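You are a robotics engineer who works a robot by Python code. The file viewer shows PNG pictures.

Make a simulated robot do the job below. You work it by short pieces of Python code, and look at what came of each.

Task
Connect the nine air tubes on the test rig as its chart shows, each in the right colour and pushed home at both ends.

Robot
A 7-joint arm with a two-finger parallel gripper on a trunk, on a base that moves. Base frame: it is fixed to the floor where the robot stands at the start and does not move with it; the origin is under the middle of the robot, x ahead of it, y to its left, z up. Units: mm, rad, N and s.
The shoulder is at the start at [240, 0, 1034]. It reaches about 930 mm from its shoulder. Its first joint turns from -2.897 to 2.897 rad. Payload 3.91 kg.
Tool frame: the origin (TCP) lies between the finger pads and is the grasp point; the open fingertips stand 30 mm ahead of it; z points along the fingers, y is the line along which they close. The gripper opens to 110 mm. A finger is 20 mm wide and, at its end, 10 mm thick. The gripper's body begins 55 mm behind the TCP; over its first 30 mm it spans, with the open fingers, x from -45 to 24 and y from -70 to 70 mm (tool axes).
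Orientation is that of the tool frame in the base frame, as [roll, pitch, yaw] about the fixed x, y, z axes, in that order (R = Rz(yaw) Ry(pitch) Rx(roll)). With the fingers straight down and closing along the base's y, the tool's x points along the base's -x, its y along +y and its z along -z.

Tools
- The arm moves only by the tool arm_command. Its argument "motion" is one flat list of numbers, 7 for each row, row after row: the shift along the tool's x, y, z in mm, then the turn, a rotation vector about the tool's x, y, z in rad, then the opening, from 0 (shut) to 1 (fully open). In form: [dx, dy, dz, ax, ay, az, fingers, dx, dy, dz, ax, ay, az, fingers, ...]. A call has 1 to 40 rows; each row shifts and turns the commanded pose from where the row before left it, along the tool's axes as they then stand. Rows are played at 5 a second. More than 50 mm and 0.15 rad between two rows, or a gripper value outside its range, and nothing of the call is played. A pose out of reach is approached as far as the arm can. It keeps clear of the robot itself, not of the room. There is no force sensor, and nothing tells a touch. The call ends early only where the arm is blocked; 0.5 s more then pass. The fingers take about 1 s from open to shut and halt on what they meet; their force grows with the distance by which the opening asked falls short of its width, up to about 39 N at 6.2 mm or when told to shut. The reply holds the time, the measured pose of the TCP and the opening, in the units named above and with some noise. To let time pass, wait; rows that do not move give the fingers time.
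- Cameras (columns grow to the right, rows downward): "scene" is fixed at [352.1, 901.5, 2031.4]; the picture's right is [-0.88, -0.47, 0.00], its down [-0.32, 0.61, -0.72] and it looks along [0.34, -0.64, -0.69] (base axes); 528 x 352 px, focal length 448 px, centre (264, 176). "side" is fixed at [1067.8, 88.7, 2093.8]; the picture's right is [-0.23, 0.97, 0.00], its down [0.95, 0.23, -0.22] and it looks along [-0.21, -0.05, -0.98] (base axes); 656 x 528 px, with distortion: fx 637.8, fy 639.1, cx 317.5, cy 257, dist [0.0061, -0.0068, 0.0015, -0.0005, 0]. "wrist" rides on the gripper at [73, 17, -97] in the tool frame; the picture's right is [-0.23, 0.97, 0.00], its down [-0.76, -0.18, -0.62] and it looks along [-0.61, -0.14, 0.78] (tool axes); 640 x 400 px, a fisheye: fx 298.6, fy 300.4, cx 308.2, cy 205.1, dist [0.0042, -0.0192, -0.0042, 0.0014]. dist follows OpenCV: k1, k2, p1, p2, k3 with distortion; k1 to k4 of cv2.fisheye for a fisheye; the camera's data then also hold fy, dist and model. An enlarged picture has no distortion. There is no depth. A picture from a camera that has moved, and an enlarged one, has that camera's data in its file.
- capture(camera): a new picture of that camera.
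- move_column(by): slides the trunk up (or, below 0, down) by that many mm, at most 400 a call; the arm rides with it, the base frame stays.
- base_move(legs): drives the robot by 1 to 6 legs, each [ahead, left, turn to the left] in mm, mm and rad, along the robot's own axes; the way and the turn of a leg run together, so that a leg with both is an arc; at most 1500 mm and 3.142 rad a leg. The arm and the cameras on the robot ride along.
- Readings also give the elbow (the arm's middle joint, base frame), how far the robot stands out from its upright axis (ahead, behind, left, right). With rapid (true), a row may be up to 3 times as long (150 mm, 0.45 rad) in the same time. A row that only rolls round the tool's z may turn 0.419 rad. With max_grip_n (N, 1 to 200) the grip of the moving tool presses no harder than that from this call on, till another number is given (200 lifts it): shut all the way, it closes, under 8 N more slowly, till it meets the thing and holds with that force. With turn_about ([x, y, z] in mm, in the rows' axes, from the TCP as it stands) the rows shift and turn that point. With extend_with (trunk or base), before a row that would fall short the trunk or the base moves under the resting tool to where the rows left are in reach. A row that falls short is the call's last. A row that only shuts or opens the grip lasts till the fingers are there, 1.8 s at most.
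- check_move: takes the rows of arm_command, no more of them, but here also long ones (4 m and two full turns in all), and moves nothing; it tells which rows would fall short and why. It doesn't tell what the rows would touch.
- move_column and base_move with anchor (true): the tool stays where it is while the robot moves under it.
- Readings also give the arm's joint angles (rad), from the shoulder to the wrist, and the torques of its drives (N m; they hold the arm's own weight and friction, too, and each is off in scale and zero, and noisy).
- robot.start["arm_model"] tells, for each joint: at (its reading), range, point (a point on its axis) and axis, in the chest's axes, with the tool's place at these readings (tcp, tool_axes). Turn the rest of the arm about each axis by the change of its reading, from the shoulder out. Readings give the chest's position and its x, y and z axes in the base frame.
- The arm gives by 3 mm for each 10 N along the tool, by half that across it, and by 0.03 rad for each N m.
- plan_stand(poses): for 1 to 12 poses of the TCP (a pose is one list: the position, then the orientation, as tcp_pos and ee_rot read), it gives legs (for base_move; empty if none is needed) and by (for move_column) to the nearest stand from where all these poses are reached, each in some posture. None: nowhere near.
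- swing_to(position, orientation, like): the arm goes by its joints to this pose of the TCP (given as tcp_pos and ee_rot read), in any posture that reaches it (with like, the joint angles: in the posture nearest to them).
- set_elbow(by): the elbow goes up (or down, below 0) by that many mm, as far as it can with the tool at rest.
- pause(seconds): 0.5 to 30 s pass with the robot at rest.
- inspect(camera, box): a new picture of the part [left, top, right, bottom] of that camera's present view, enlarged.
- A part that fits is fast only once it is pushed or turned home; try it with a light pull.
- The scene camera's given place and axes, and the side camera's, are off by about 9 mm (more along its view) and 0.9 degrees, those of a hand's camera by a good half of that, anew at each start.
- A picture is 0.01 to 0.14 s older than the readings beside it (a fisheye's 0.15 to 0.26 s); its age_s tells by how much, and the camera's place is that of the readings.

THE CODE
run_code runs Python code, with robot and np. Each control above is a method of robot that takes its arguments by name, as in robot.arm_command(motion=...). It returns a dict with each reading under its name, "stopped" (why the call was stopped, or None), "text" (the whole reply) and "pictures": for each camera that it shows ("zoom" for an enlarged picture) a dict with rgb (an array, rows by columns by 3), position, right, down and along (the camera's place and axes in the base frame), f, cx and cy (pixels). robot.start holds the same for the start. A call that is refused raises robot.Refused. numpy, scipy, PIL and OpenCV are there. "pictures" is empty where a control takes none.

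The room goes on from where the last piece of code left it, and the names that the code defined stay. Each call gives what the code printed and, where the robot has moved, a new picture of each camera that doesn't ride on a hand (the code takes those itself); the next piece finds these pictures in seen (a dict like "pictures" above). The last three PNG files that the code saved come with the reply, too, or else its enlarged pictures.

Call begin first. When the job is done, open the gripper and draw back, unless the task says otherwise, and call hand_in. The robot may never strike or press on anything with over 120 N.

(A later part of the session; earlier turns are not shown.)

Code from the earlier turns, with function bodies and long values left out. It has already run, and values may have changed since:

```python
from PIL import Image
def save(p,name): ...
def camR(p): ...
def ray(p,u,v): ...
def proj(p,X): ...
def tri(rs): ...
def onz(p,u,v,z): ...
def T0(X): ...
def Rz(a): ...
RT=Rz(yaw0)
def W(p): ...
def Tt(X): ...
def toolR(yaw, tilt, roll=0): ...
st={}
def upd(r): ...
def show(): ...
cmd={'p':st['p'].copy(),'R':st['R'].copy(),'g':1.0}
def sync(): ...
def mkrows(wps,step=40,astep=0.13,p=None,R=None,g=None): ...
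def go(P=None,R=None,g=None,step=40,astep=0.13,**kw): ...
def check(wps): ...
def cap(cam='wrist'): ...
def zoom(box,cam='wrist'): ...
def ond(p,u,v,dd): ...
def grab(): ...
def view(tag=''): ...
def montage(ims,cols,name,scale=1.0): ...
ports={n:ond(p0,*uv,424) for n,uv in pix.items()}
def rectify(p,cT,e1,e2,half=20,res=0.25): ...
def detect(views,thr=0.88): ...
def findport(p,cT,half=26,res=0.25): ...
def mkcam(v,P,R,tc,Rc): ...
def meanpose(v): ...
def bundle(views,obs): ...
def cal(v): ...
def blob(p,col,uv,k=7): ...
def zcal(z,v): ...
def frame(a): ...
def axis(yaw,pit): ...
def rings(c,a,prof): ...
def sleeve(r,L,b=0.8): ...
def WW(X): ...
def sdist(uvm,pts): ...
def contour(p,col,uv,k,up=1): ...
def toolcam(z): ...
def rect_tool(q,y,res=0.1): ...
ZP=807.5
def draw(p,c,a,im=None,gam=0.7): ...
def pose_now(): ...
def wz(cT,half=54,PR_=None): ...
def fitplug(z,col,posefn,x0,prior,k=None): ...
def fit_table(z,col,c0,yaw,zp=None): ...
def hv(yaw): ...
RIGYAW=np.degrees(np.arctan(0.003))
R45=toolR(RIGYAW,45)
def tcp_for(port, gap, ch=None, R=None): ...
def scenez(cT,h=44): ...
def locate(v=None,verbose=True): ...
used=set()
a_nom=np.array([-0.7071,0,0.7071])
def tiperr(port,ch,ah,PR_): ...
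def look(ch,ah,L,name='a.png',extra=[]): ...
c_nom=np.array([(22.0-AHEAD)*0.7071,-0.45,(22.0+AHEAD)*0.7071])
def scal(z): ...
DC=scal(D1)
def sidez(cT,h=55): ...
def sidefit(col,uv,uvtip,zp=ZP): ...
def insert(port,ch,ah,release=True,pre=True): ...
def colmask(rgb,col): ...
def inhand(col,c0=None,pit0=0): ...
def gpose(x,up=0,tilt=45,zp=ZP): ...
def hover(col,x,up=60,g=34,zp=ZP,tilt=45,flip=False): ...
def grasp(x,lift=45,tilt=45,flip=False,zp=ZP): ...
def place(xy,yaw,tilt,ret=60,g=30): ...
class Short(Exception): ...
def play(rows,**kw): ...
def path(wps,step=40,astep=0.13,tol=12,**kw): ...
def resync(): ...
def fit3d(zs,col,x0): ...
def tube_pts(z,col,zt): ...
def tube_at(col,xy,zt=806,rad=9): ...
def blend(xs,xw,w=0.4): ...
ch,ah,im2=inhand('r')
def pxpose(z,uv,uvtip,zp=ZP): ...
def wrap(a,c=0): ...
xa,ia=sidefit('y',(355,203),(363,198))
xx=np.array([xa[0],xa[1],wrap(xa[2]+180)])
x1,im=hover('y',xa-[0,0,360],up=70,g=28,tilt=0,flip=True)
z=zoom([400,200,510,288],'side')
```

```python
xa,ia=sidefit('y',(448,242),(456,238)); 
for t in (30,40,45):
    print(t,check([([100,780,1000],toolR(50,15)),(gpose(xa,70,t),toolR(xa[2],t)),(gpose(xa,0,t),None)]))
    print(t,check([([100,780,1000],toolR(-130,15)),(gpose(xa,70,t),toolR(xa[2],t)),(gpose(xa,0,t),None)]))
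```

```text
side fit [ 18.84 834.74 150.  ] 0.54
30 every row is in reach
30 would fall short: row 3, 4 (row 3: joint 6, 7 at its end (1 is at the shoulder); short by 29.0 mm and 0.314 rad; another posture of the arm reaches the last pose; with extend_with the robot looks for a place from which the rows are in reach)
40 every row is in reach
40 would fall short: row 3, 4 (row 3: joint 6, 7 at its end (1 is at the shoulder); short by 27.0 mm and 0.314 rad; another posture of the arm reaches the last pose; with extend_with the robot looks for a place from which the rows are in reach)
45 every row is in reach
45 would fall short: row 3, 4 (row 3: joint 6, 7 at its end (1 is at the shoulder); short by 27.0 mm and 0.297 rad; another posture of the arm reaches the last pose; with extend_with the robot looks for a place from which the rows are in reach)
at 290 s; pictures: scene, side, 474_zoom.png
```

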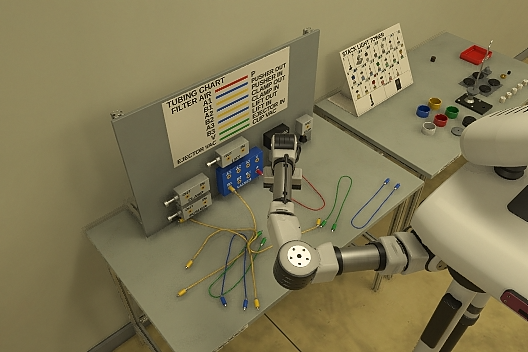

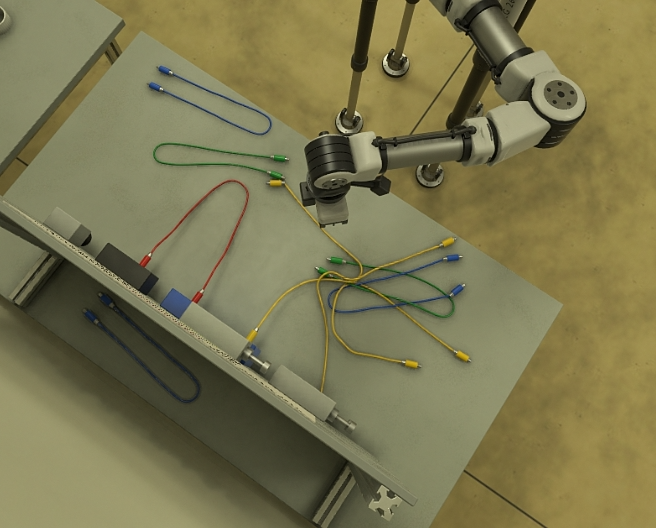

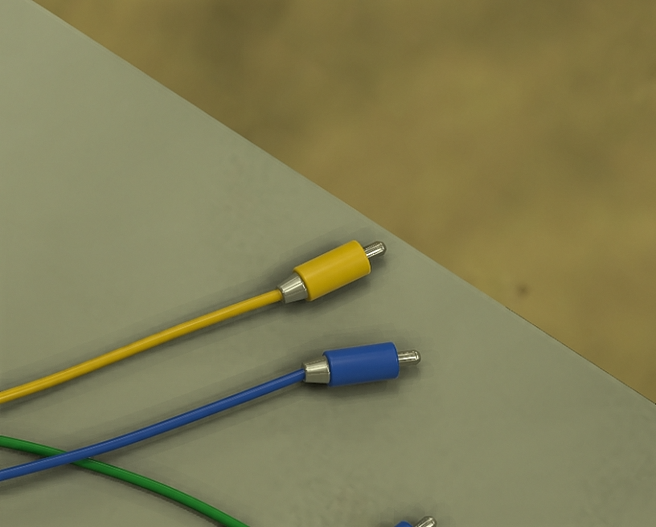

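```python
path([([100,780,1000],toolR(50,15)),(gpose(xa,100,45),toolR(xa[2],45))]); show()
x1,im=hover('y',xa,g=24); show(); montage([im,cap()['rgb']],2,'a.png')
```

```text
t 296.4 tcpT [ 35.14 823.51 929.4 ] z [-0.611, 0.359, -0.706] y [-0.503, -0.864, -0.005] open 24.5
   q [-1.225, 1.904, 2.035, 1.752, -1.737, -1.854, -3.002] elbowT [-148.41  833.47 1238.9 ] baseT [-534.09  517.18] -0.1 trunk [-649.0, 33.0]
wrist fit [ 12.31 838.49 149.92] 0.55 diff [-6.53  3.75 -0.08]
t 297.5 tcpT [ 35.9  823.48 888.5 ] z [-0.609, 0.358, -0.707] y [-0.504, -0.864, -0.004] open 24.5
   q [-1.161, 1.899, 2.162, 1.726, -1.747, -1.74, -3.011] elbowT [-131.08  828.59 1228.6 ] baseT [-534.09  517.18] 0.1 trunk [-649.0, 33.0]
at 297 s; pictures: scene, side, a.png
```

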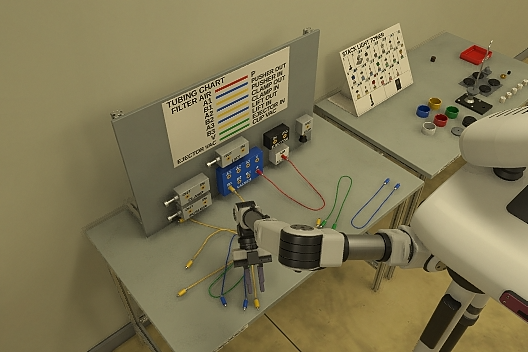

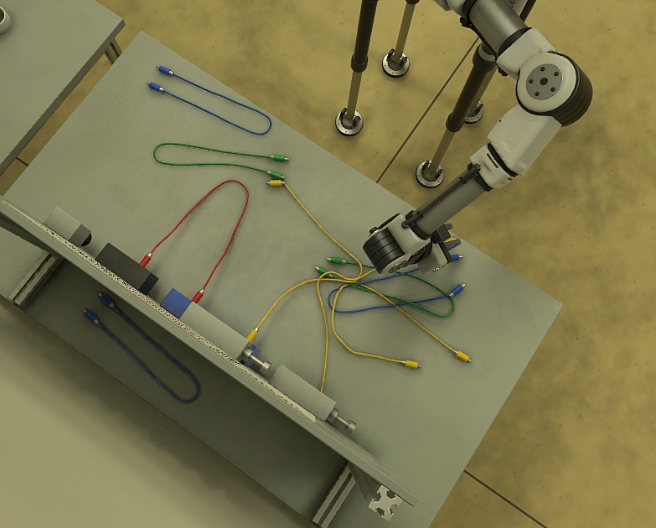

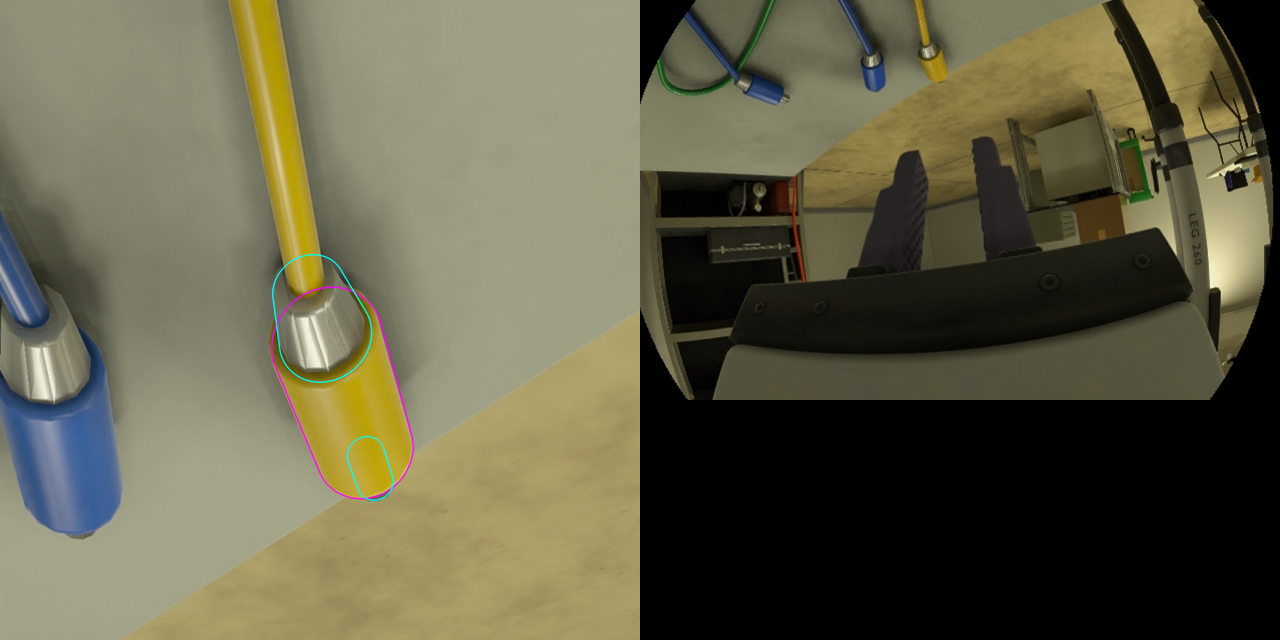

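```python
def twoview(col,x,ups=(70,15),tilt=45,g=None):
    rs=[];xs=[]
    for up in ups:
        go(gpose(x,up,tilt),toolR(x[2],tilt),None if g is None else g/110,step=20); upd(robot.pause(seconds=0.5))
        z=wz([x[0],x[1],ZP]); x1,q,im=fit_table(z,col,x[:2],x[2]); xs.append(x1)
        d=W([x1[0],x1[1],ZP])-z['position']; rs.append((z['position'],d/np.linalg.norm(d))); print('  view',up,x1,round(q,2),'z read-cmd',round(st['p'][2]-cmd['p'][2],1))
    X,e=tri(rs); print('  tri',Tt(X),e); return np.r_[Tt(X)[:2],np.mean([k[2] for k in xs])],Tt(X)[2],im
xm=blend(xa,x1,0.5)
x2,z2,im=twoview('y',xm)
montage([im,sidez([xm[0],xm[1],ZP],40)['rgb']],2,'a.png')
```

```text
view 70 [ 14.49 838.31 149.98] 0.51 z read-cmd 0.9
  view 15 [ 11.58 840.22 150.45] 0.67 z read-cmd 0.9
  tri [ 17.1 836.2 810.1] [0.1, 0.1]
at 300 s; pictures: scene, side, a.png
```

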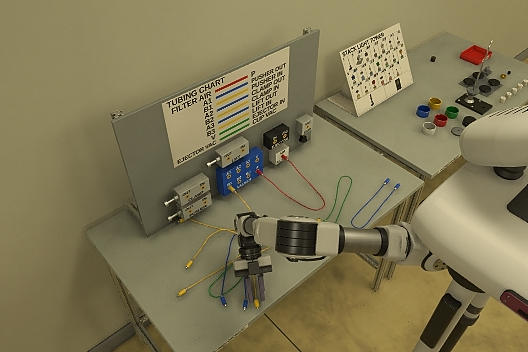

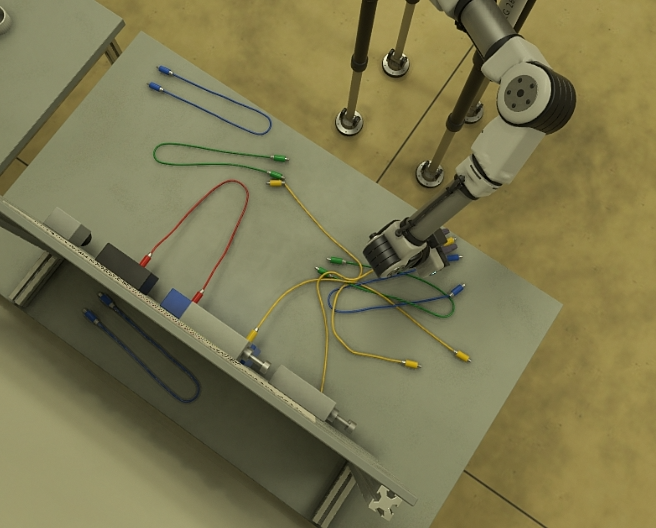

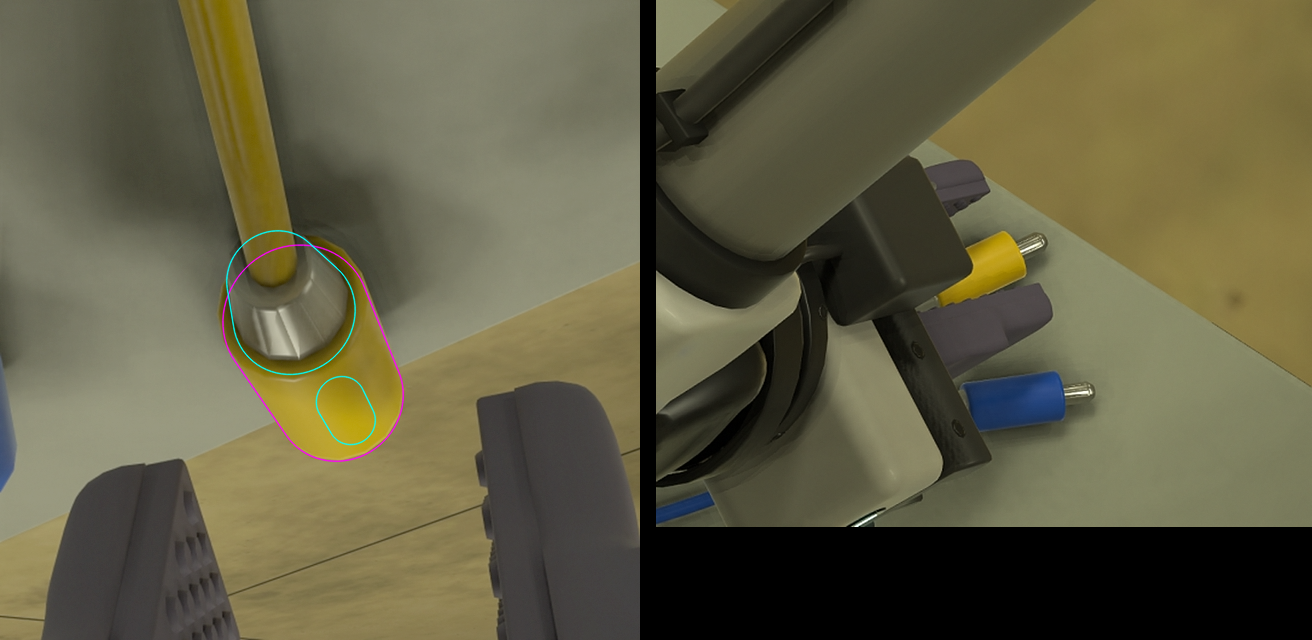

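```python
grasp(x2,zp=809.6,lift=60); ch,ah,im1=inhand('y')
path([([70,800,1050],toolR(90,45),None,20),([100,780,1180],toolR(30,50),None,20),([110,770,1280],toolR(0,60),None,12)]); upd(robot.pause(seconds=0.7)); show()
montage([im1,zoom([250,220,450,420],'side')['rgb']],2,'a.png'); save(zoom([150,130,330,320],'scene'),'b.png')
```

```text
opening 11.6 z 830.7
in hand [ 0.82 31.16 -1.78  0.4  -0.37] n 275 80 tip shift fwd/left/up [2.14 0.27 0.01]
t 312.0 tcpT [ 109.37  768.8  1281.4 ] z [0.871, 0.001, -0.491] y [-0.001, 1.0, 0.001] open 11.6
   q [-1.801, 1.646, 0.874, 2.101, -1.604, -1.143, -0.431] elbowT [-352.51  873.56 1183.8 ] baseT [-534.09  517.18] 0.1 trunk [-649.0, 33.0]
at 312 s; pictures: scene, side, a.png, b.png
```

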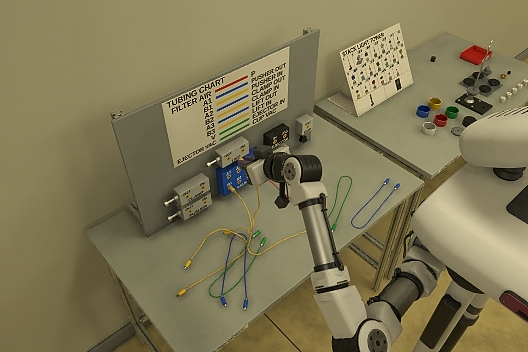

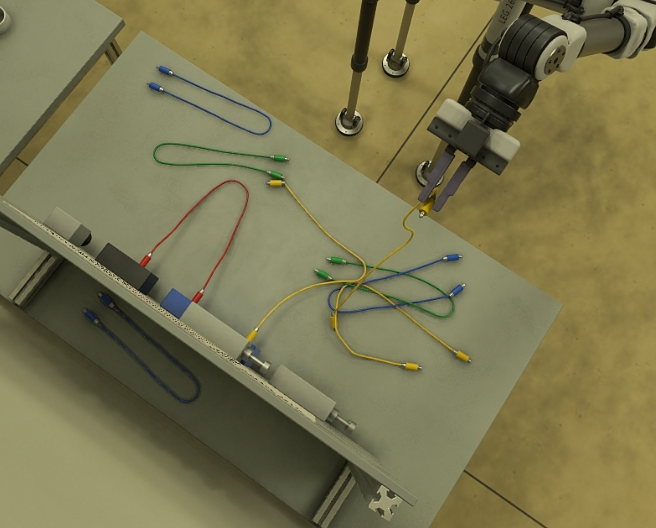

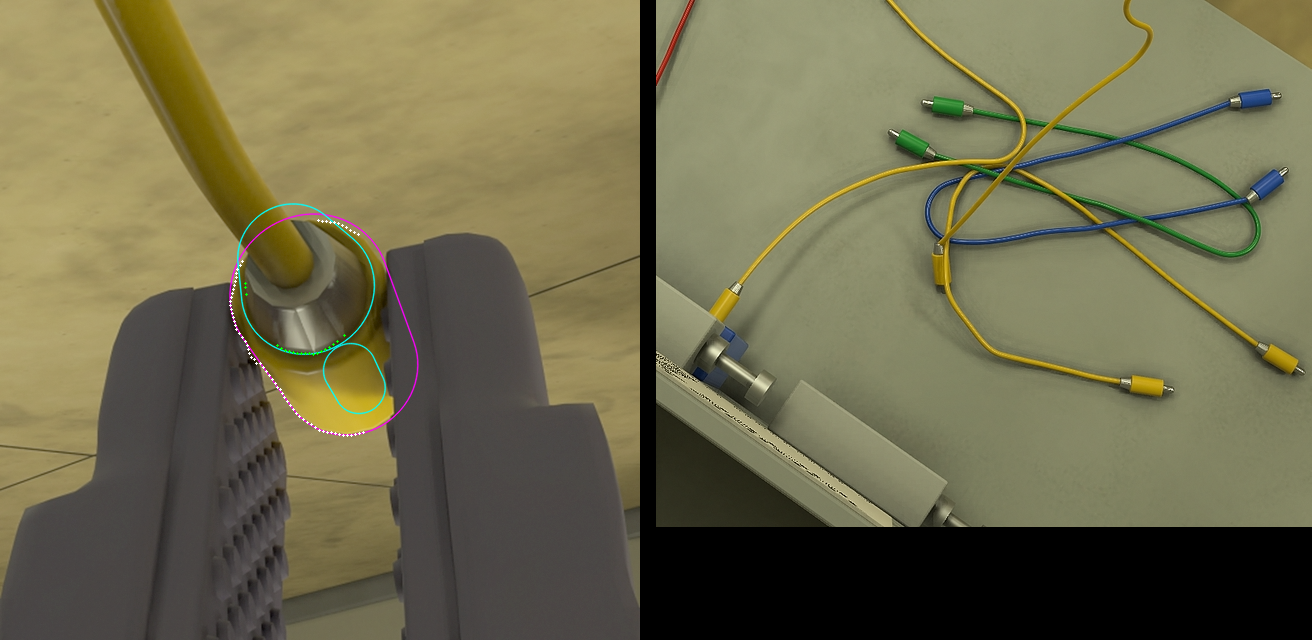

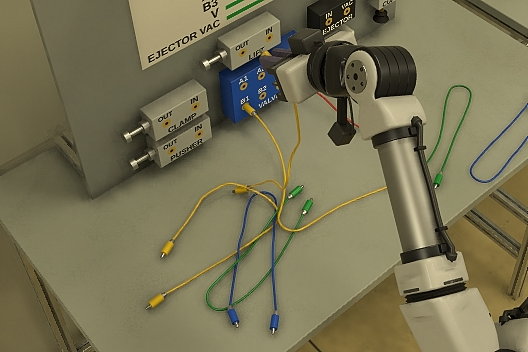

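```python
wps=[([220,740,1330],toolR(0,70),None,15),([280,730,1420],toolR(0,75),None,10),([280,700,1450],toolR(0,75),None,10)]
print(check(wps)); path(wps); upd(robot.pause(seconds=1.5)); show()
save(zoom([220,190,450,420],'side'),'a.png'); save(zoom([150,130,330,320],'scene'),'b.png')
```

```text
every row is in reach
t 319.0 tcpT [ 279.43  700.   1450.9 ] z [0.966, -0.004, -0.26] y [0.004, 1.0, -0.003] open 11.6
   q [-1.264, 1.92, 0.888, 1.576, -1.356, -1.051, -0.538] elbowT [-169.48  825.86 1279.  ] baseT [-534.09  517.18] 0.1 trunk [-649.0, 33.0]
at 320 s; pictures: scene, side, a.png, b.png
```

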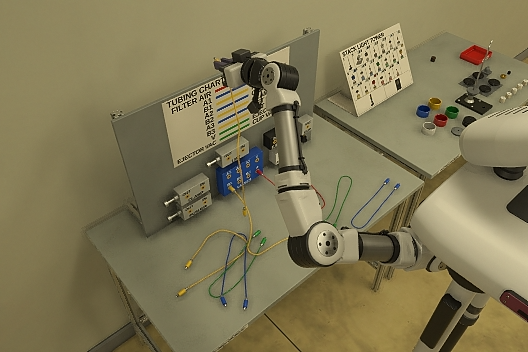

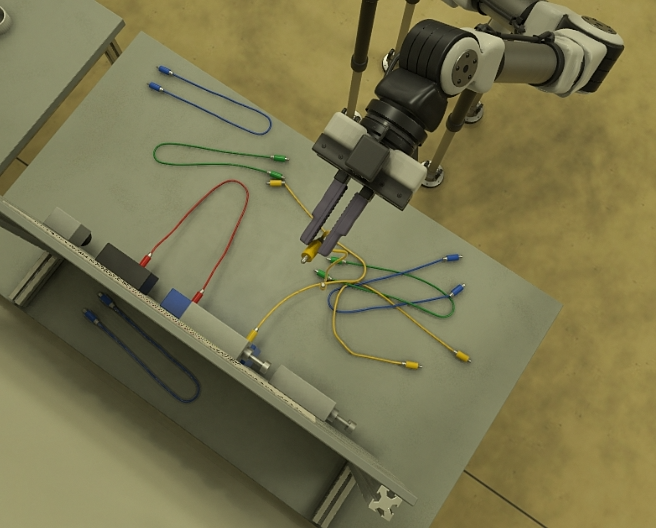

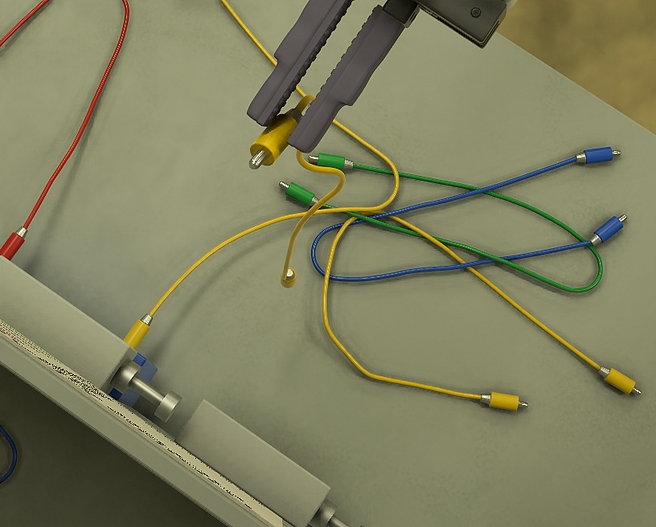

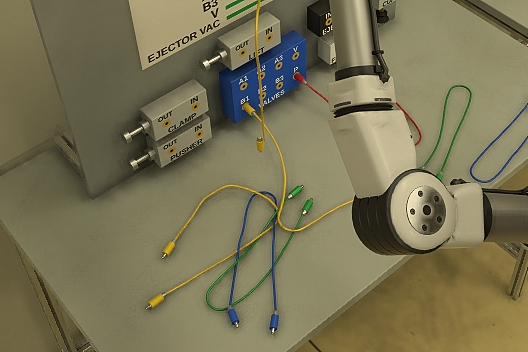

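```python
wps=[([345,210,1440],None,None,20)]
path(wps); upd(robot.pause(seconds=1.5))
wps=[([345,210,1385],None,None,10),([320,250,1310],toolR(0,70),None,12),([270,350,1150],toolR(0,60),None,15),([260,470,990],toolR(0,50),None,15),([310,575,895],R45,None,15)]
print(check(wps)); path(wps); upd(robot.pause(seconds=0.7)); show()
ch,ah,im2=inhand('y')
montage([im2,sidez(Tt(cmd['p']+cmd['R']@ch),40)['rgb']],2,'a.png',0.8)
```

```text
Traceback (most recent call last):
  File "code67", line 5, in <module>
    print(check(wps)); path(wps); upd(robot.pause(seconds=0.7)); show()
          ~~~~~^^^^^
  File "code9", line 38, in check
    return robot.check_move(motion=[float(x) for row in rows for x in row])['text']
           ~~~~~~~~~~~~~~~~^^^^^^^^^^^^^^^^^^^^^^^^^^^^^^^^^^^^^^^^^^^^^^^^
Refused: motion must be a list of 7 to 280 entries
at 331 s; pictures: scene, side
```

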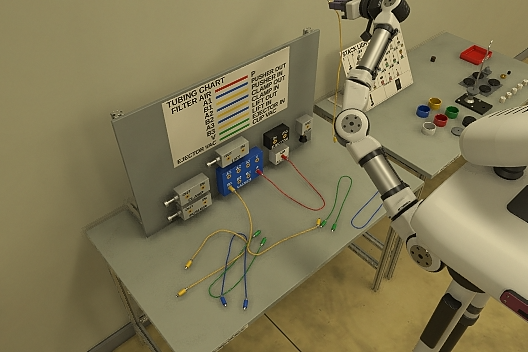

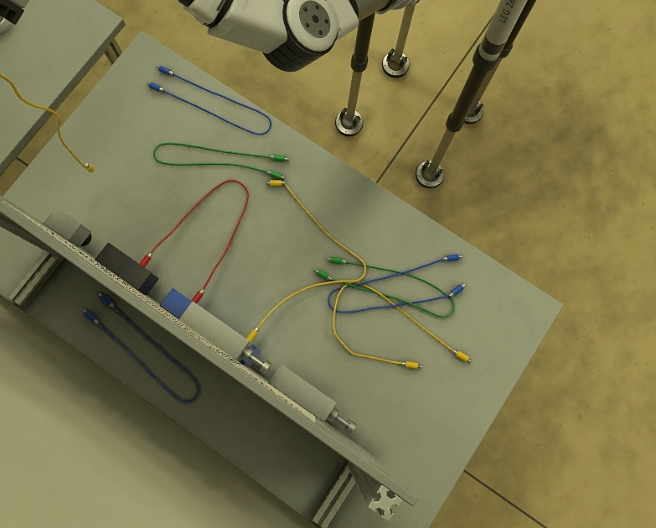

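```python
def check(wps):
    rows,_,_,_=mkrows([w[:2] for w in wps],step=3000,astep=1.5)
    return robot.check_move(motion=[float(x) for row in rows for x in row])['text']
print(check(wps)); path(wps); upd(robot.pause(seconds=0.7)); show()
ch,ah,im2=inhand('y')
montage([im2,sidez(Tt(cmd['p']+cmd['R']@ch),40)['rgb']],2,'a.png',0.8)
```

```text
every row is in reach
t 346.5 tcpT [310.61 574.18 895.6 ] z [0.709, -0.002, -0.705] y [-0.0, 1.0, -0.003] open 11.6
   q [-1.089, 1.058, 1.456, 1.911, -0.588, -1.232, -0.749] elbowT [-120.07  783.21  962.  ] baseT [-534.09  517.18] 0.1 trunk [-649.0, 33.0]
in hand [ 0.94 31.73 -1.2   0.34  0.54] n 240 145 tip shift fwd/left/up [ 2.47  0.53 -0.69]
at 347 s; pictures: scene, side, a.png
```

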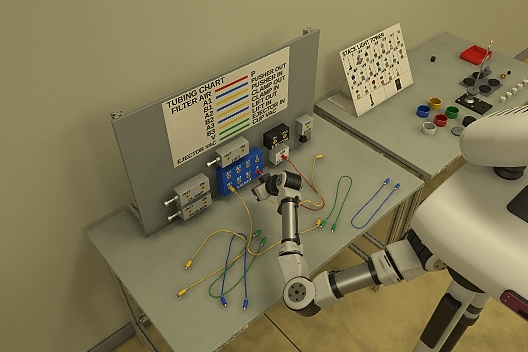

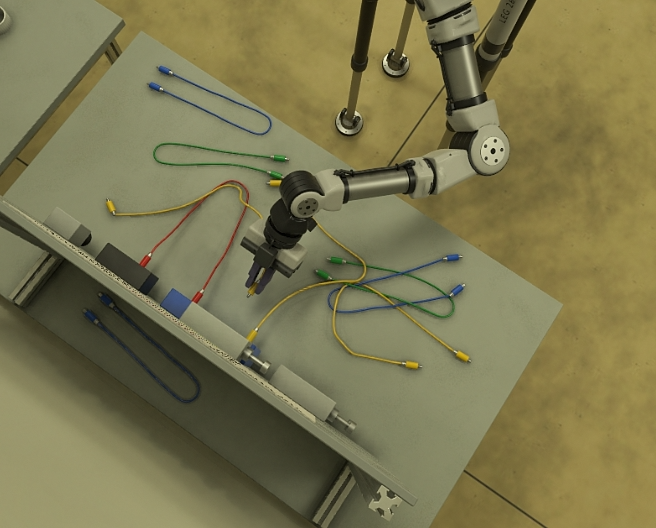

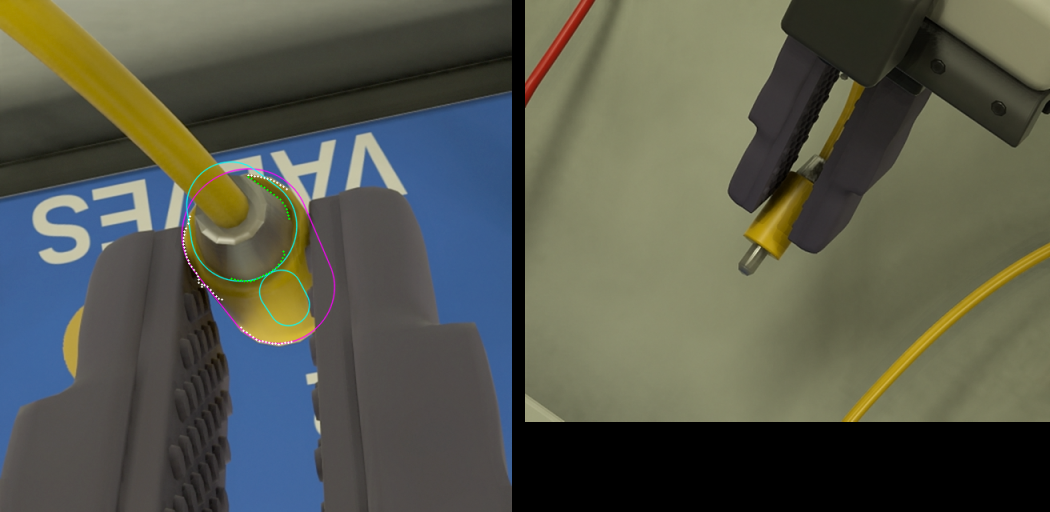

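```python
ch,ah,im2=inhand('y',c0=c_nom+4.5*a_nom)
Image.fromarray(im2).save('b.png')
ok=insert('B2',ch,ah); print(ok)
if ok:
    go([270,700,1000],toolR(0,30),34/110); resync()
```

```text
in hand [-1.48 35.71 -1.49 -0.29  1.3 ] n 237 163 tip shift fwd/left/up [ 6.99  0.17 -1.68]
  ports ['PIN', 'POUT', 'CIN', 'COUT'] res px 0.02 true-cmd [ 0.39 -1.64  1.49] [-0.05  0.05 -0.2 ]
at 22 [-21.63  -1.89   0.05]
at 3 [-2.76  0.2   0.77]
entered [ 4.28  0.17 -0.53] give [ 0.05  1.31 -1.8 ]
pushed [ 8.51  0.13 -0.6 ] give [ 4.55  1.44 -2.23]
pushed [11.73  0.12 -0.68] give [ 2.92  1.4  -1.98]
pushed [12.31  0.1  -0.75] give [ 3.79  1.55 -2.  ]
pushed [12.35  0.09 -0.77] give [ 5.21  1.52 -2.05]
True
  ports ['B3', 'V', 'A3', 'A2', 'EIN', 'PIN', 'POUT', 'COUT', 'EVAC'] res px 0.05 true-cmd [-0.72 -0.75  1.44] [-0.15 -0.37  0.16]
at 361 s; pictures: scene, side, b.png, a.png
```

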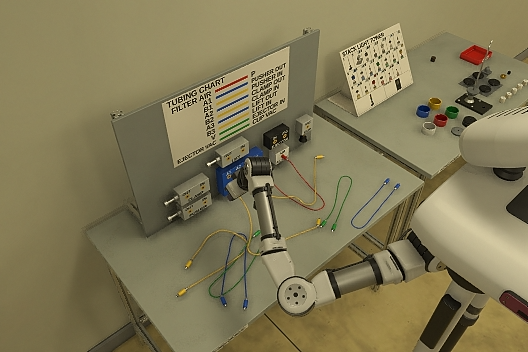

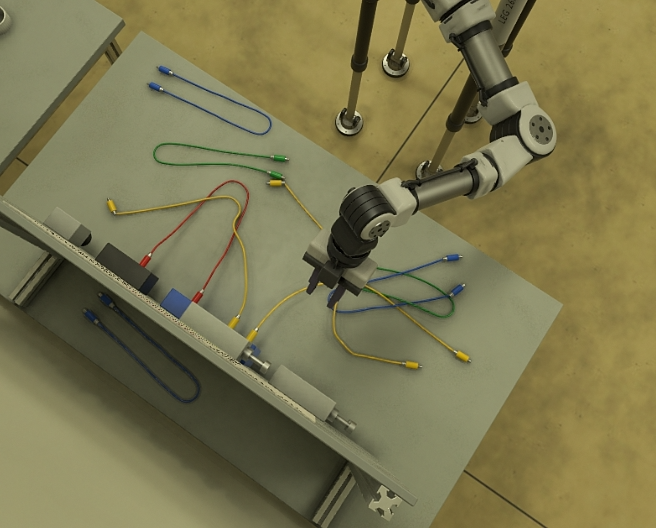

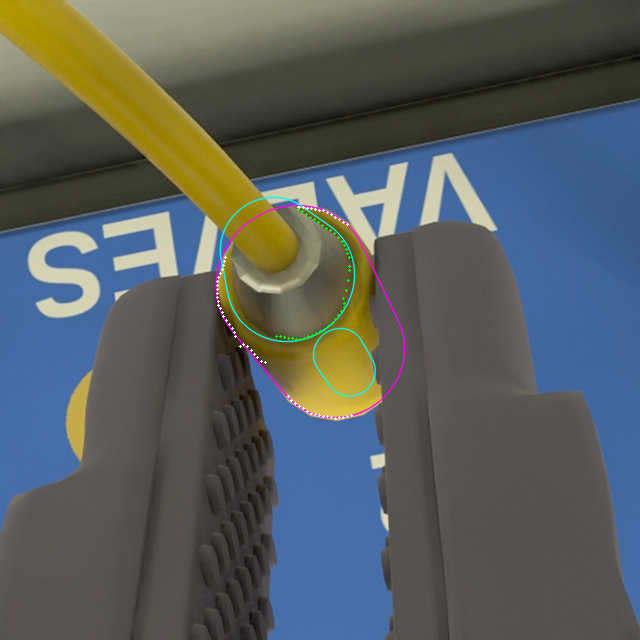

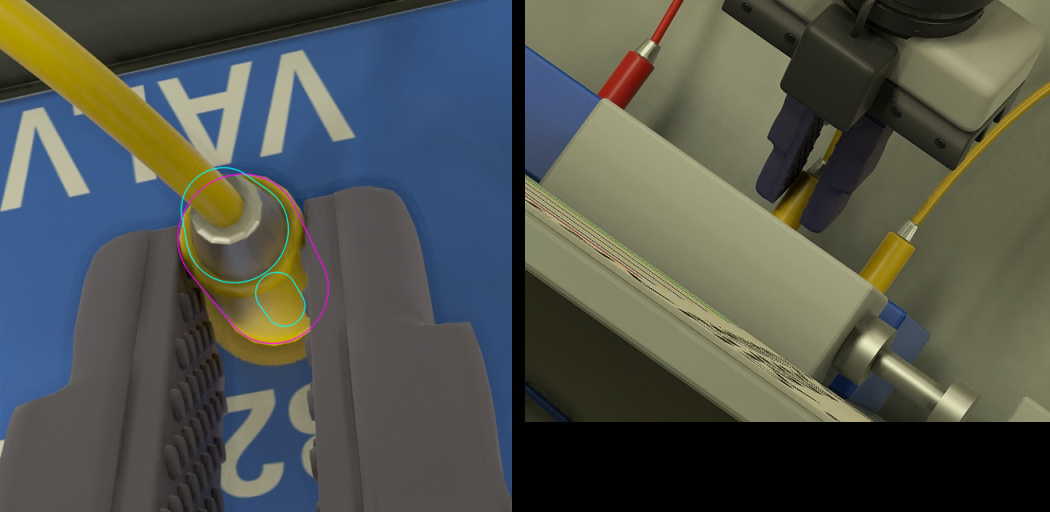

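```python
def insert(port,ch,ah,release=True,pre=True,tilt=45):
    pit=np.degrees(np.arctan2(ah[2],-ah[0]))-45
    R=toolR(RIGYAW,45+np.clip(pit,-6,4)); f=hv(RIGYAW)
    tip=ch+20*ah
    if pre: go(ports[port]-22*f-RT.T@R@tip-[0,0,1.4],R,step=15); upd(robot.pause(seconds=0.5))
    L=locate(); e=tiperr(port,ch,ah,L); print('at 22',e)
    go(Tt(cmd['p'])-e-4*f,step=6); upd(robot.pause(seconds=0.5))
    L=locate(verbose=False); e=tiperr(port,ch,ah,L); print('at 4',e); g0=((cmd['p']-L[0])@RT)[0]
    if np.abs(e[1:]).max()>0.3: go(Tt(cmd['p'])-0.7*e*[0,1,1])
    cT=Tt(L[0]+L[1]@ch); im0=draw(wz(cT,PR_=L),cT,RT.T@L[1]@ah)
    go(Tt(cmd['p'])+(-e[0]+6)*f,step=2); upd(robot.pause(seconds=0.5))
    L=locate(verbose=False); e=tiperr(port,ch,ah,L); print('entered',e,'give',(cmd['p']-L[0])@RT-[g0,0,0])
    if e[0]<2.0: print('NOT ENTERED'); montage([im0,sidez(cT)['rgb']],2,'a.png'); return False
    go(Tt(cmd['p'])+8*f,step=2); upd(robot.pause(seconds=0.5))
    L=locate(verbose=False); e=tiperr(port,ch,ah,L); gv=(cmd['p']-L[0])@RT-[g0,0,0]; print('pushed',e,'give',gv[0])
    for k in range(7):
        e0=e[0]; go(Tt(cmd['p'])+1.6*f,step=2); upd(robot.pause(seconds=0.5))
        L=locate(verbose=False); e=tiperr(port,ch,ah,L); gv=(cmd['p']-L[0])@RT-[g0,0,0]; print('pushed',e,'give',round(gv[0],1))
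        if gv[0]>6.8: break
    cT=Tt(L[0]+L[1]@ch); im1=draw(wz(cT,PR_=L),cT,RT.T@L[1]@ah)
    montage([im1,sidez(cT)['rgb']],2,'a.png',0.8)
    go(Tt(cmd['p'])-(gv[0]-0.8)*f,step=3)
    if e[0]<8.0: print('SHALLOW'); return False
    if release:
        go(g=27/110); go(Tt(cmd['p'])+[-14,0,22],step=10); used.add(port)
    return True
go([200,800,1000],toolR(0,10))
c=Tt(onz(DC,299,203,806)); xt=tube_at('y',c,806); print(xt)
xt[2]=wrap(xt[2],-90) if abs(wrap(xt[2],-90)+90)<90 else wrap(xt[2]+180,-90); print(xt)
go(gpose(xt,150,0),toolR(xt[2],0),24/110); grasp(xt,lift=70,tilt=0); 
path([([150,500,960],toolR(-70,0),None,15),([260,455,930],toolR(-10,0),None,15)]); upd(robot.pause(seconds=0.7)); show()
```

```text
[124.22 532.71  72.9 ]
[ 124.22  532.71 -107.1 ]
opening 2.4 z 831.9
t 375.5 tcpT [258.35 454.8  932.3 ] z [-0.007, 0.003, -1.0] y [0.178, 0.984, 0.002] open 2.7
   q [-0.66, 1.503, 1.501, 1.567, -1.504, -1.646, -0.719] elbowT [   9.04  714.67 1116.5 ] baseT [-534.09  517.18] 0.1 trunk [-654.0, 28.0]
at 376 s; pictures: scene, side, 557_zoom.png
```

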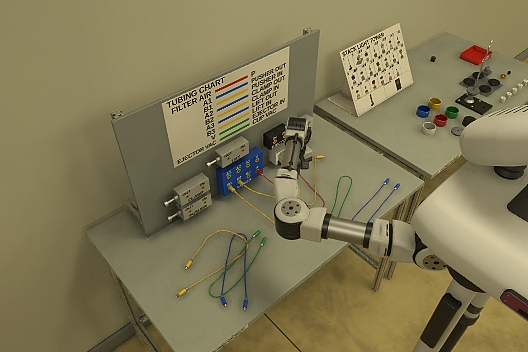

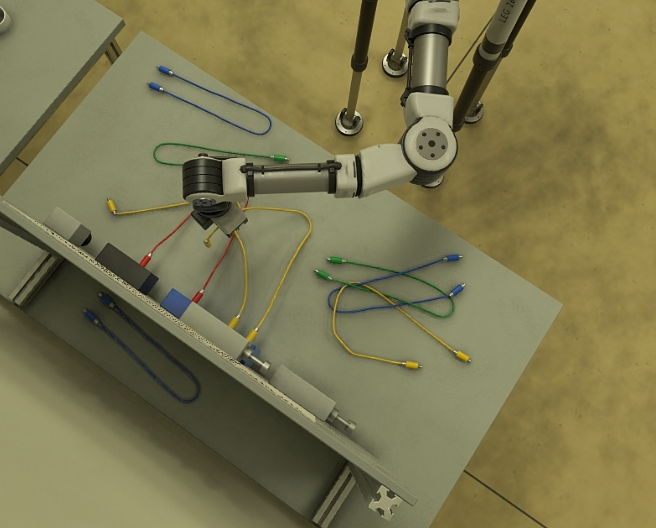

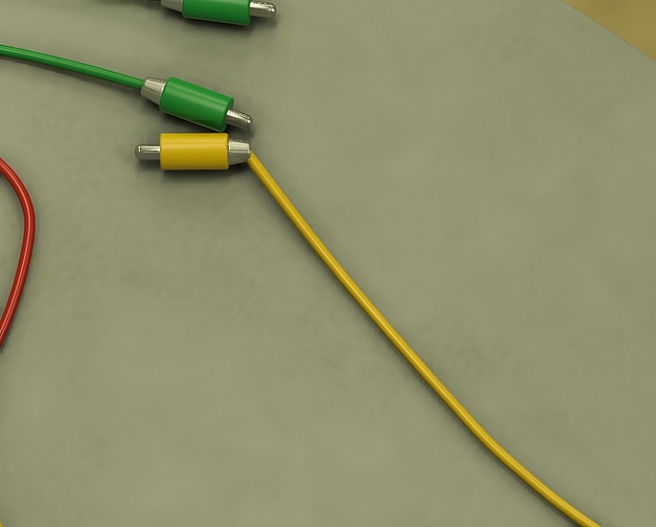

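```python
path([([265,445,875],None,None,10),([240,442,842],None,None,6)]); go(g=24/110); go([240,442,930],step=20); go([200,330,1020],toolR(0,10)); show()
save(zoom([300,235,480,380],'side'),'a.png'); save(zoom([315,255,425,343],'side'),'b.png')
```

```text
t 382.8 tcpT [ 199.94  331.1  1019.5 ] z [0.168, -0.0, -0.986] y [0.004, 1.0, 0.001] open 23.8
   q [-0.499, 1.613, 1.393, 1.791, -1.487, -1.686, -1.272] elbowT [  32.92  664.83 1158.1 ] baseT [-534.03  517.31] 0.1 trunk [-648.0, 34.0]
at 383 s; pictures: scene, side, a.png, b.png
```

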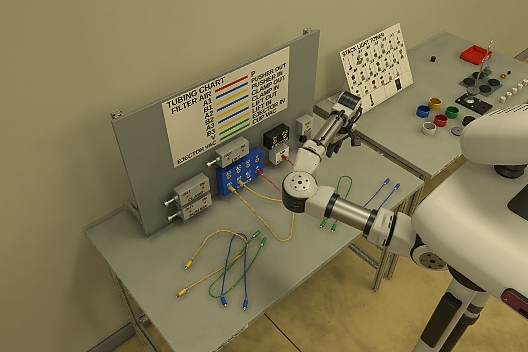

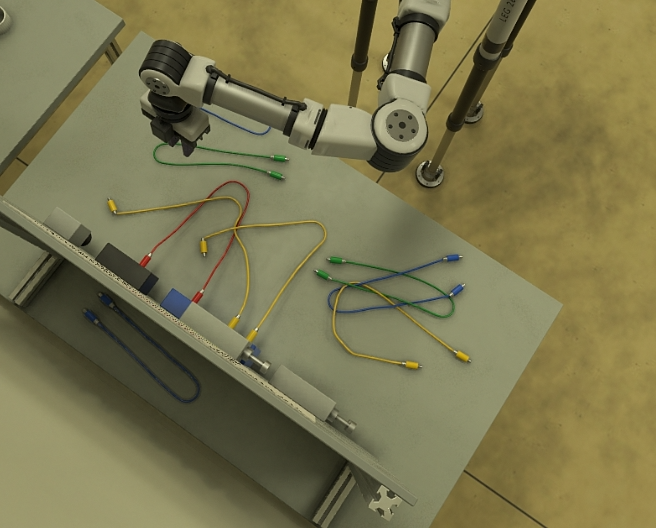

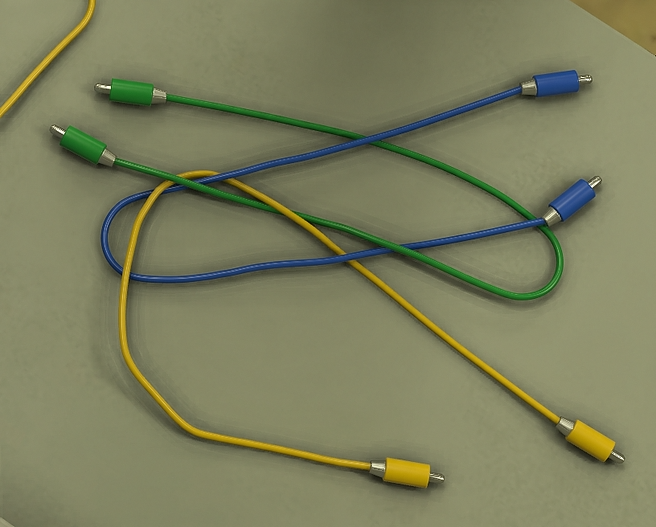

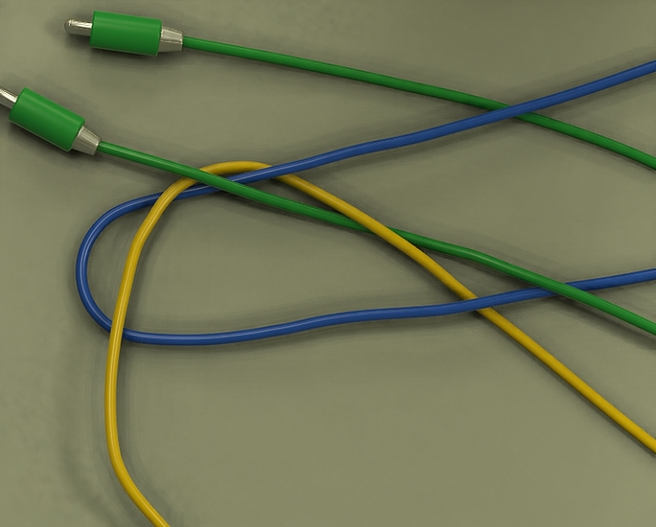

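```python
def vpick(col,xa,g=26,center=0,shift=0,lift=60,tilt=0,fit=True):
    # vertical grasp of a plug; the tool's yaw is taken nearest to `center`
    flip=abs(wrap(xa[2]-center))>90; xa=np.array(xa,float); xa[2]=wrap(xa[2]+180*flip,center)-180*flip
    xx=xa+[0,0,180*flip]
    go(gpose(xx,130,tilt),toolR(xx[2],tilt),g/110)
    x1,im=hover(col,xa,up=60,g=g,tilt=tilt,flip=flip)
    if not fit or np.linalg.norm((x1-xa)[:2])>7 or abs(x1[2]-xa[2])>15: print('using side estimate'); x1=xa
    x1=blend(xa,x1,0.5); x1[:2]+=shift*hv(x1[2])[:2]
    grasp(x1,tilt=tilt,flip=flip,lift=lift); return x1[2]+180*flip,im
def T_(uv): return Tt(onz(DC,*uv,805))[:2]
for n,uv in [('X1',(380,293)),('apex',(354,282)),('Uapex',(328,303)),('b2xY',(396,306)),('beta',(412,365)),('betabend',(350,353)),('far',(463,356))]: print(n,T_(uv))
xa,ia=sidefit('g',(323,274),(315,270))
yw,im=vpick('g',xa,center=-90); print(yw)
path([([260,690,930],toolR(yw+50,0),None,15),([305,790,900],toolR(yw+120,0),None,15),([300,830,860],toolR(yw+130,0),None,15)]); upd(robot.pause(seconds=0.5)); show()
montage([ia,cap()['rgb']],2,'a.png')
```

```text
X1 [187.18 778.27]
apex [198.58 721.87]
Uapex [264.66 702.58]
b2xY [190.89 819.75]
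beta [271.61 910.64]
betabend [322.48 795.81]
far [198.57 984.81]
side fit [223.13 660.95 -83.83] 0.5
wrist fit [221.29 661.05 -84.08] 0.51 diff [-1.84  0.1  -0.25]
opening 11.5 z 831.6
-84.08248499292237
t 397.1 tcpT [300.63 830.11 862.9 ] z [-0.006, 0.006, -1.0] y [-0.713, 0.701, 0.009] open 11.5
   q [-0.932, 1.405, 1.463, 0.92, -1.367, -1.562, -0.771] elbowT [ -55.91  784.76 1080.7 ] baseT [-534.09  517.18] 0.1 trunk [-649.0, 33.0]
at 397 s; pictures: scene, side, a.png
```

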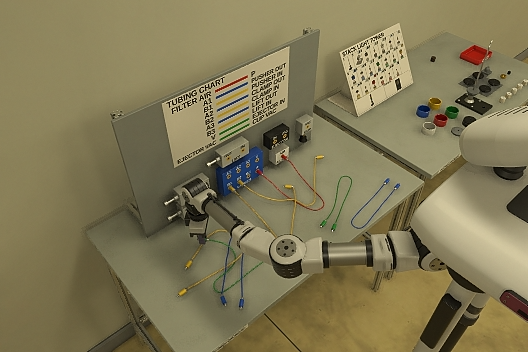

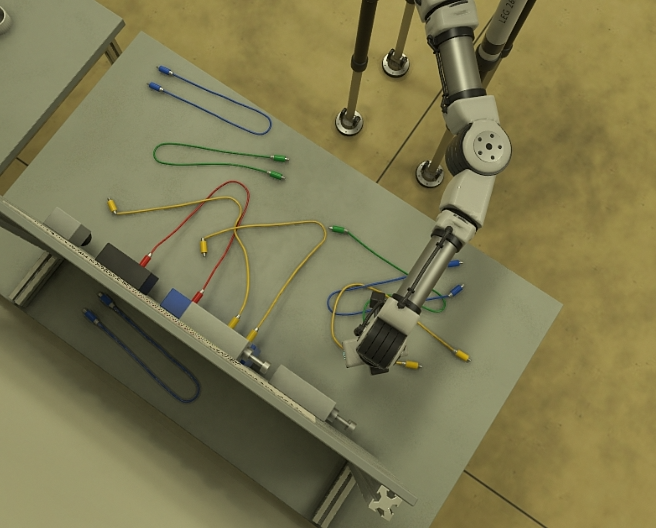

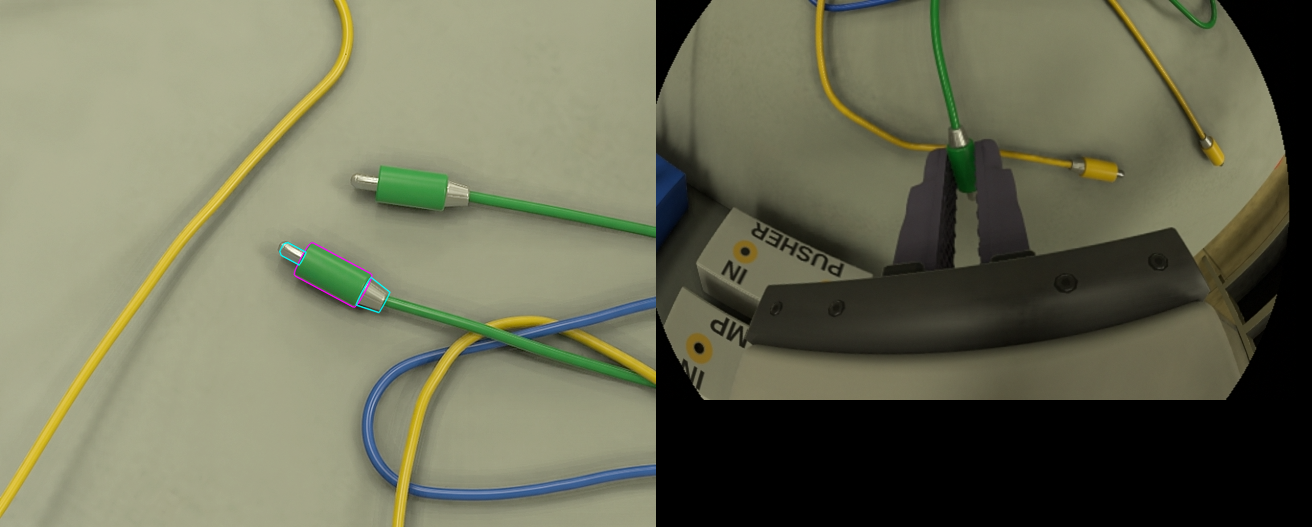

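```python
place((258,868),75,0,g=24)
go([200,480,1020],toolR(0,0)); show()
save(zoom([300,215,480,390],'side'),'a.png')
```

```text
t 403.8 tcpT [ 200.1   479.55 1019.1 ] z [-0.004, 0.009, -1.0] y [0.009, 1.0, 0.009] open 24.3
   q [-0.812, 1.677, 1.415, 1.784, -1.707, -1.707, -0.977] elbowT [ -24.4   755.13 1174.5 ] baseT [-534.12  517.27] 0.1 trunk [-649.0, 33.0]
at 404 s; pictures: scene, side, a.png
```

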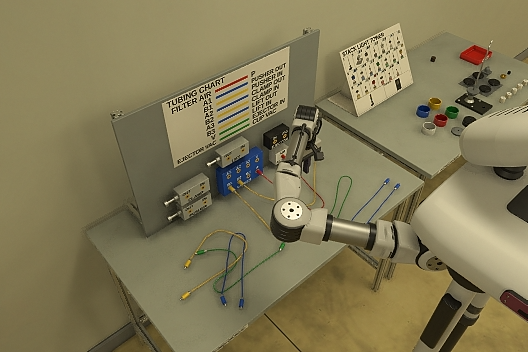

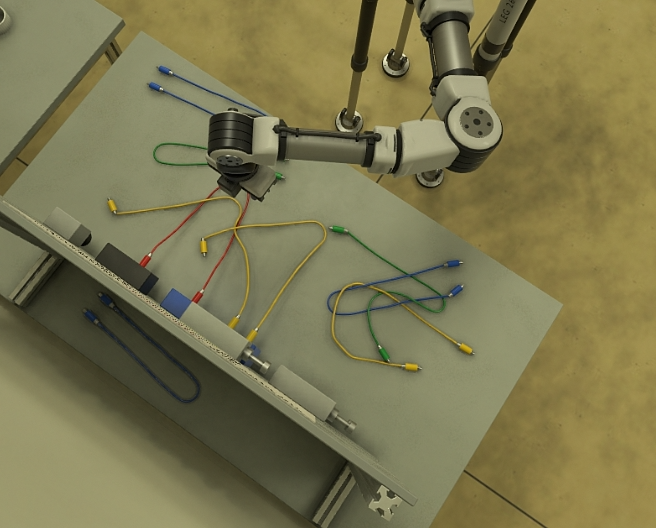

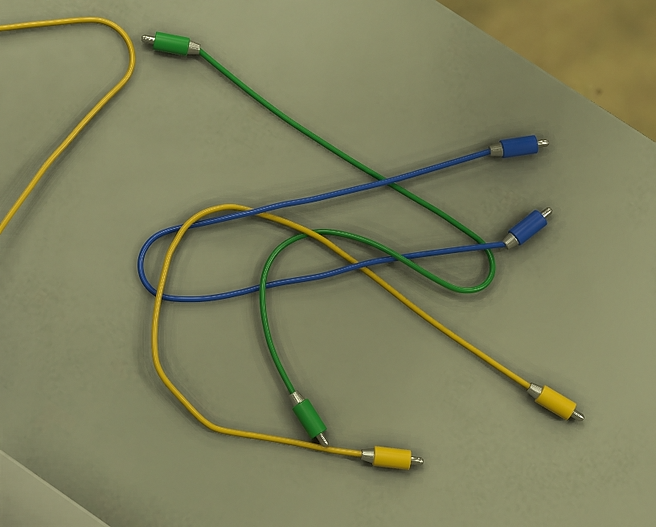

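```python
xa,ia=sidefit('y',(412,367),(421,368))
yw,im=vpick('y',xa,center=-60,lift=40); print(yw)
path([([310,860,930],toolR(yw-10,0),None,15),([280,720,1040],toolR(yw+20,0),None,15),([160,600,1020],toolR(yw+90,0),None,15),([70,520,920],toolR(yw+120,0),None,15),([45,470,865],toolR(yw+140,0),None,15)]); upd(robot.pause(seconds=0.5)); show()
save(zoom([280,170,480,390],'side'),'a.png')
```

```text
side fit [276.38 911.08 118.01] 0.75
wrist fit [ 274.51  912.59 -241.82] 0.82 diff [-1.87  1.52  0.16]
opening 11.6 z 834.2
-61.82102016161244
t 423.9 tcpT [ 44.42 472.63 866.7 ] z [-0.003, 0.004, -1.0] y [-0.976, 0.216, 0.004] open 11.6
   q [-1.025, 1.527, 1.721, 2.332, -1.438, -1.496, -2.667] elbowT [ -81.74  809.4  1106.7 ] baseT [-534.09  517.18] 0.1 trunk [-640.0, 42.0]
at 424 s; pictures: scene, side, a.png
```

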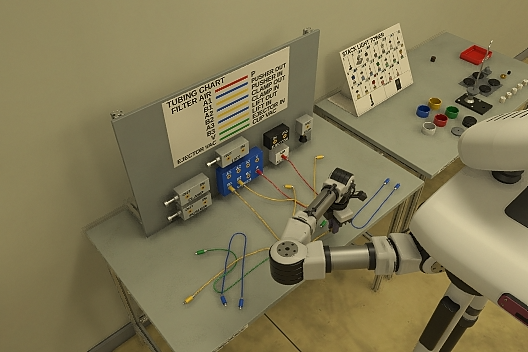

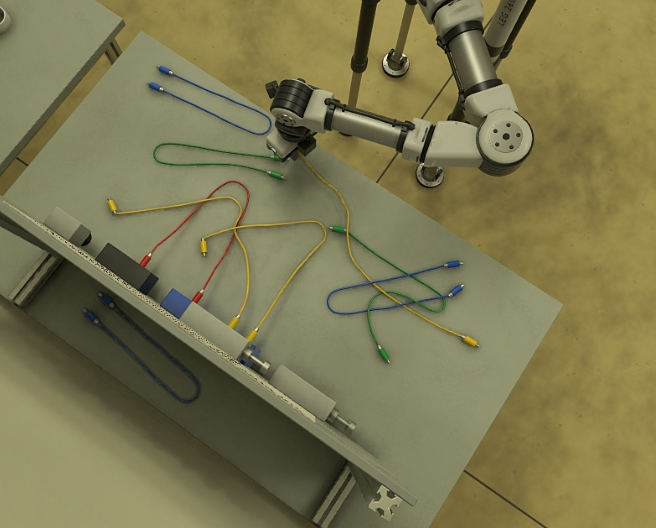

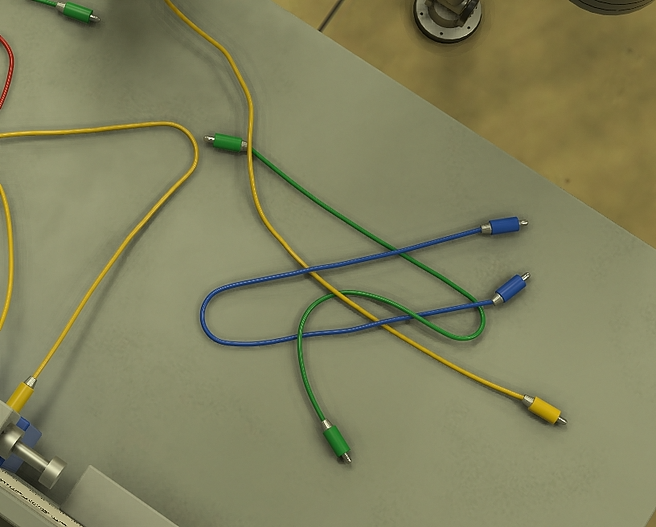

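```python
place((62,505),78,0,g=24)
go([150,620,1020],toolR(70,10))
xa,ia=sidefit('b',(454,264),(463,262))
wps=[([120,760,1000],toolR(100,25)),(gpose(xa,100,45),toolR(xa[2],45))]
print(check(wps+[(gpose(xa,0,45),None)])); path(wps)
x2,z2,im=twoview('b',xa,g=28); show()
montage([ia,im],2,'a.png')
```

```text
side fit [ 57.97 874.09 130.26] 0.4
every row is in reach
  view 70 [ 42.97 880.08 142.15] 0.18 z read-cmd 3.1
  view 15 [ 37.86 878.73 199.85] 0.33 z read-cmd 3.0
  tri [ 43.33 875.75 809.83] [2.4, 2.4]
t 434.4 tcpT [ 71.51 861.16 846.4 ] z [-0.459, 0.544, -0.702] y [-0.766, -0.643, 0.001] open 28.7
   q [-1.192, 1.709, 2.086, 1.67, -1.344, -1.773, -2.735] elbowT [-136.67  843.05 1168.3 ] baseT [-534.09  517.18] 0.1 trunk [-649.0, 33.0]
at 434 s; pictures: scene, side, a.png
```

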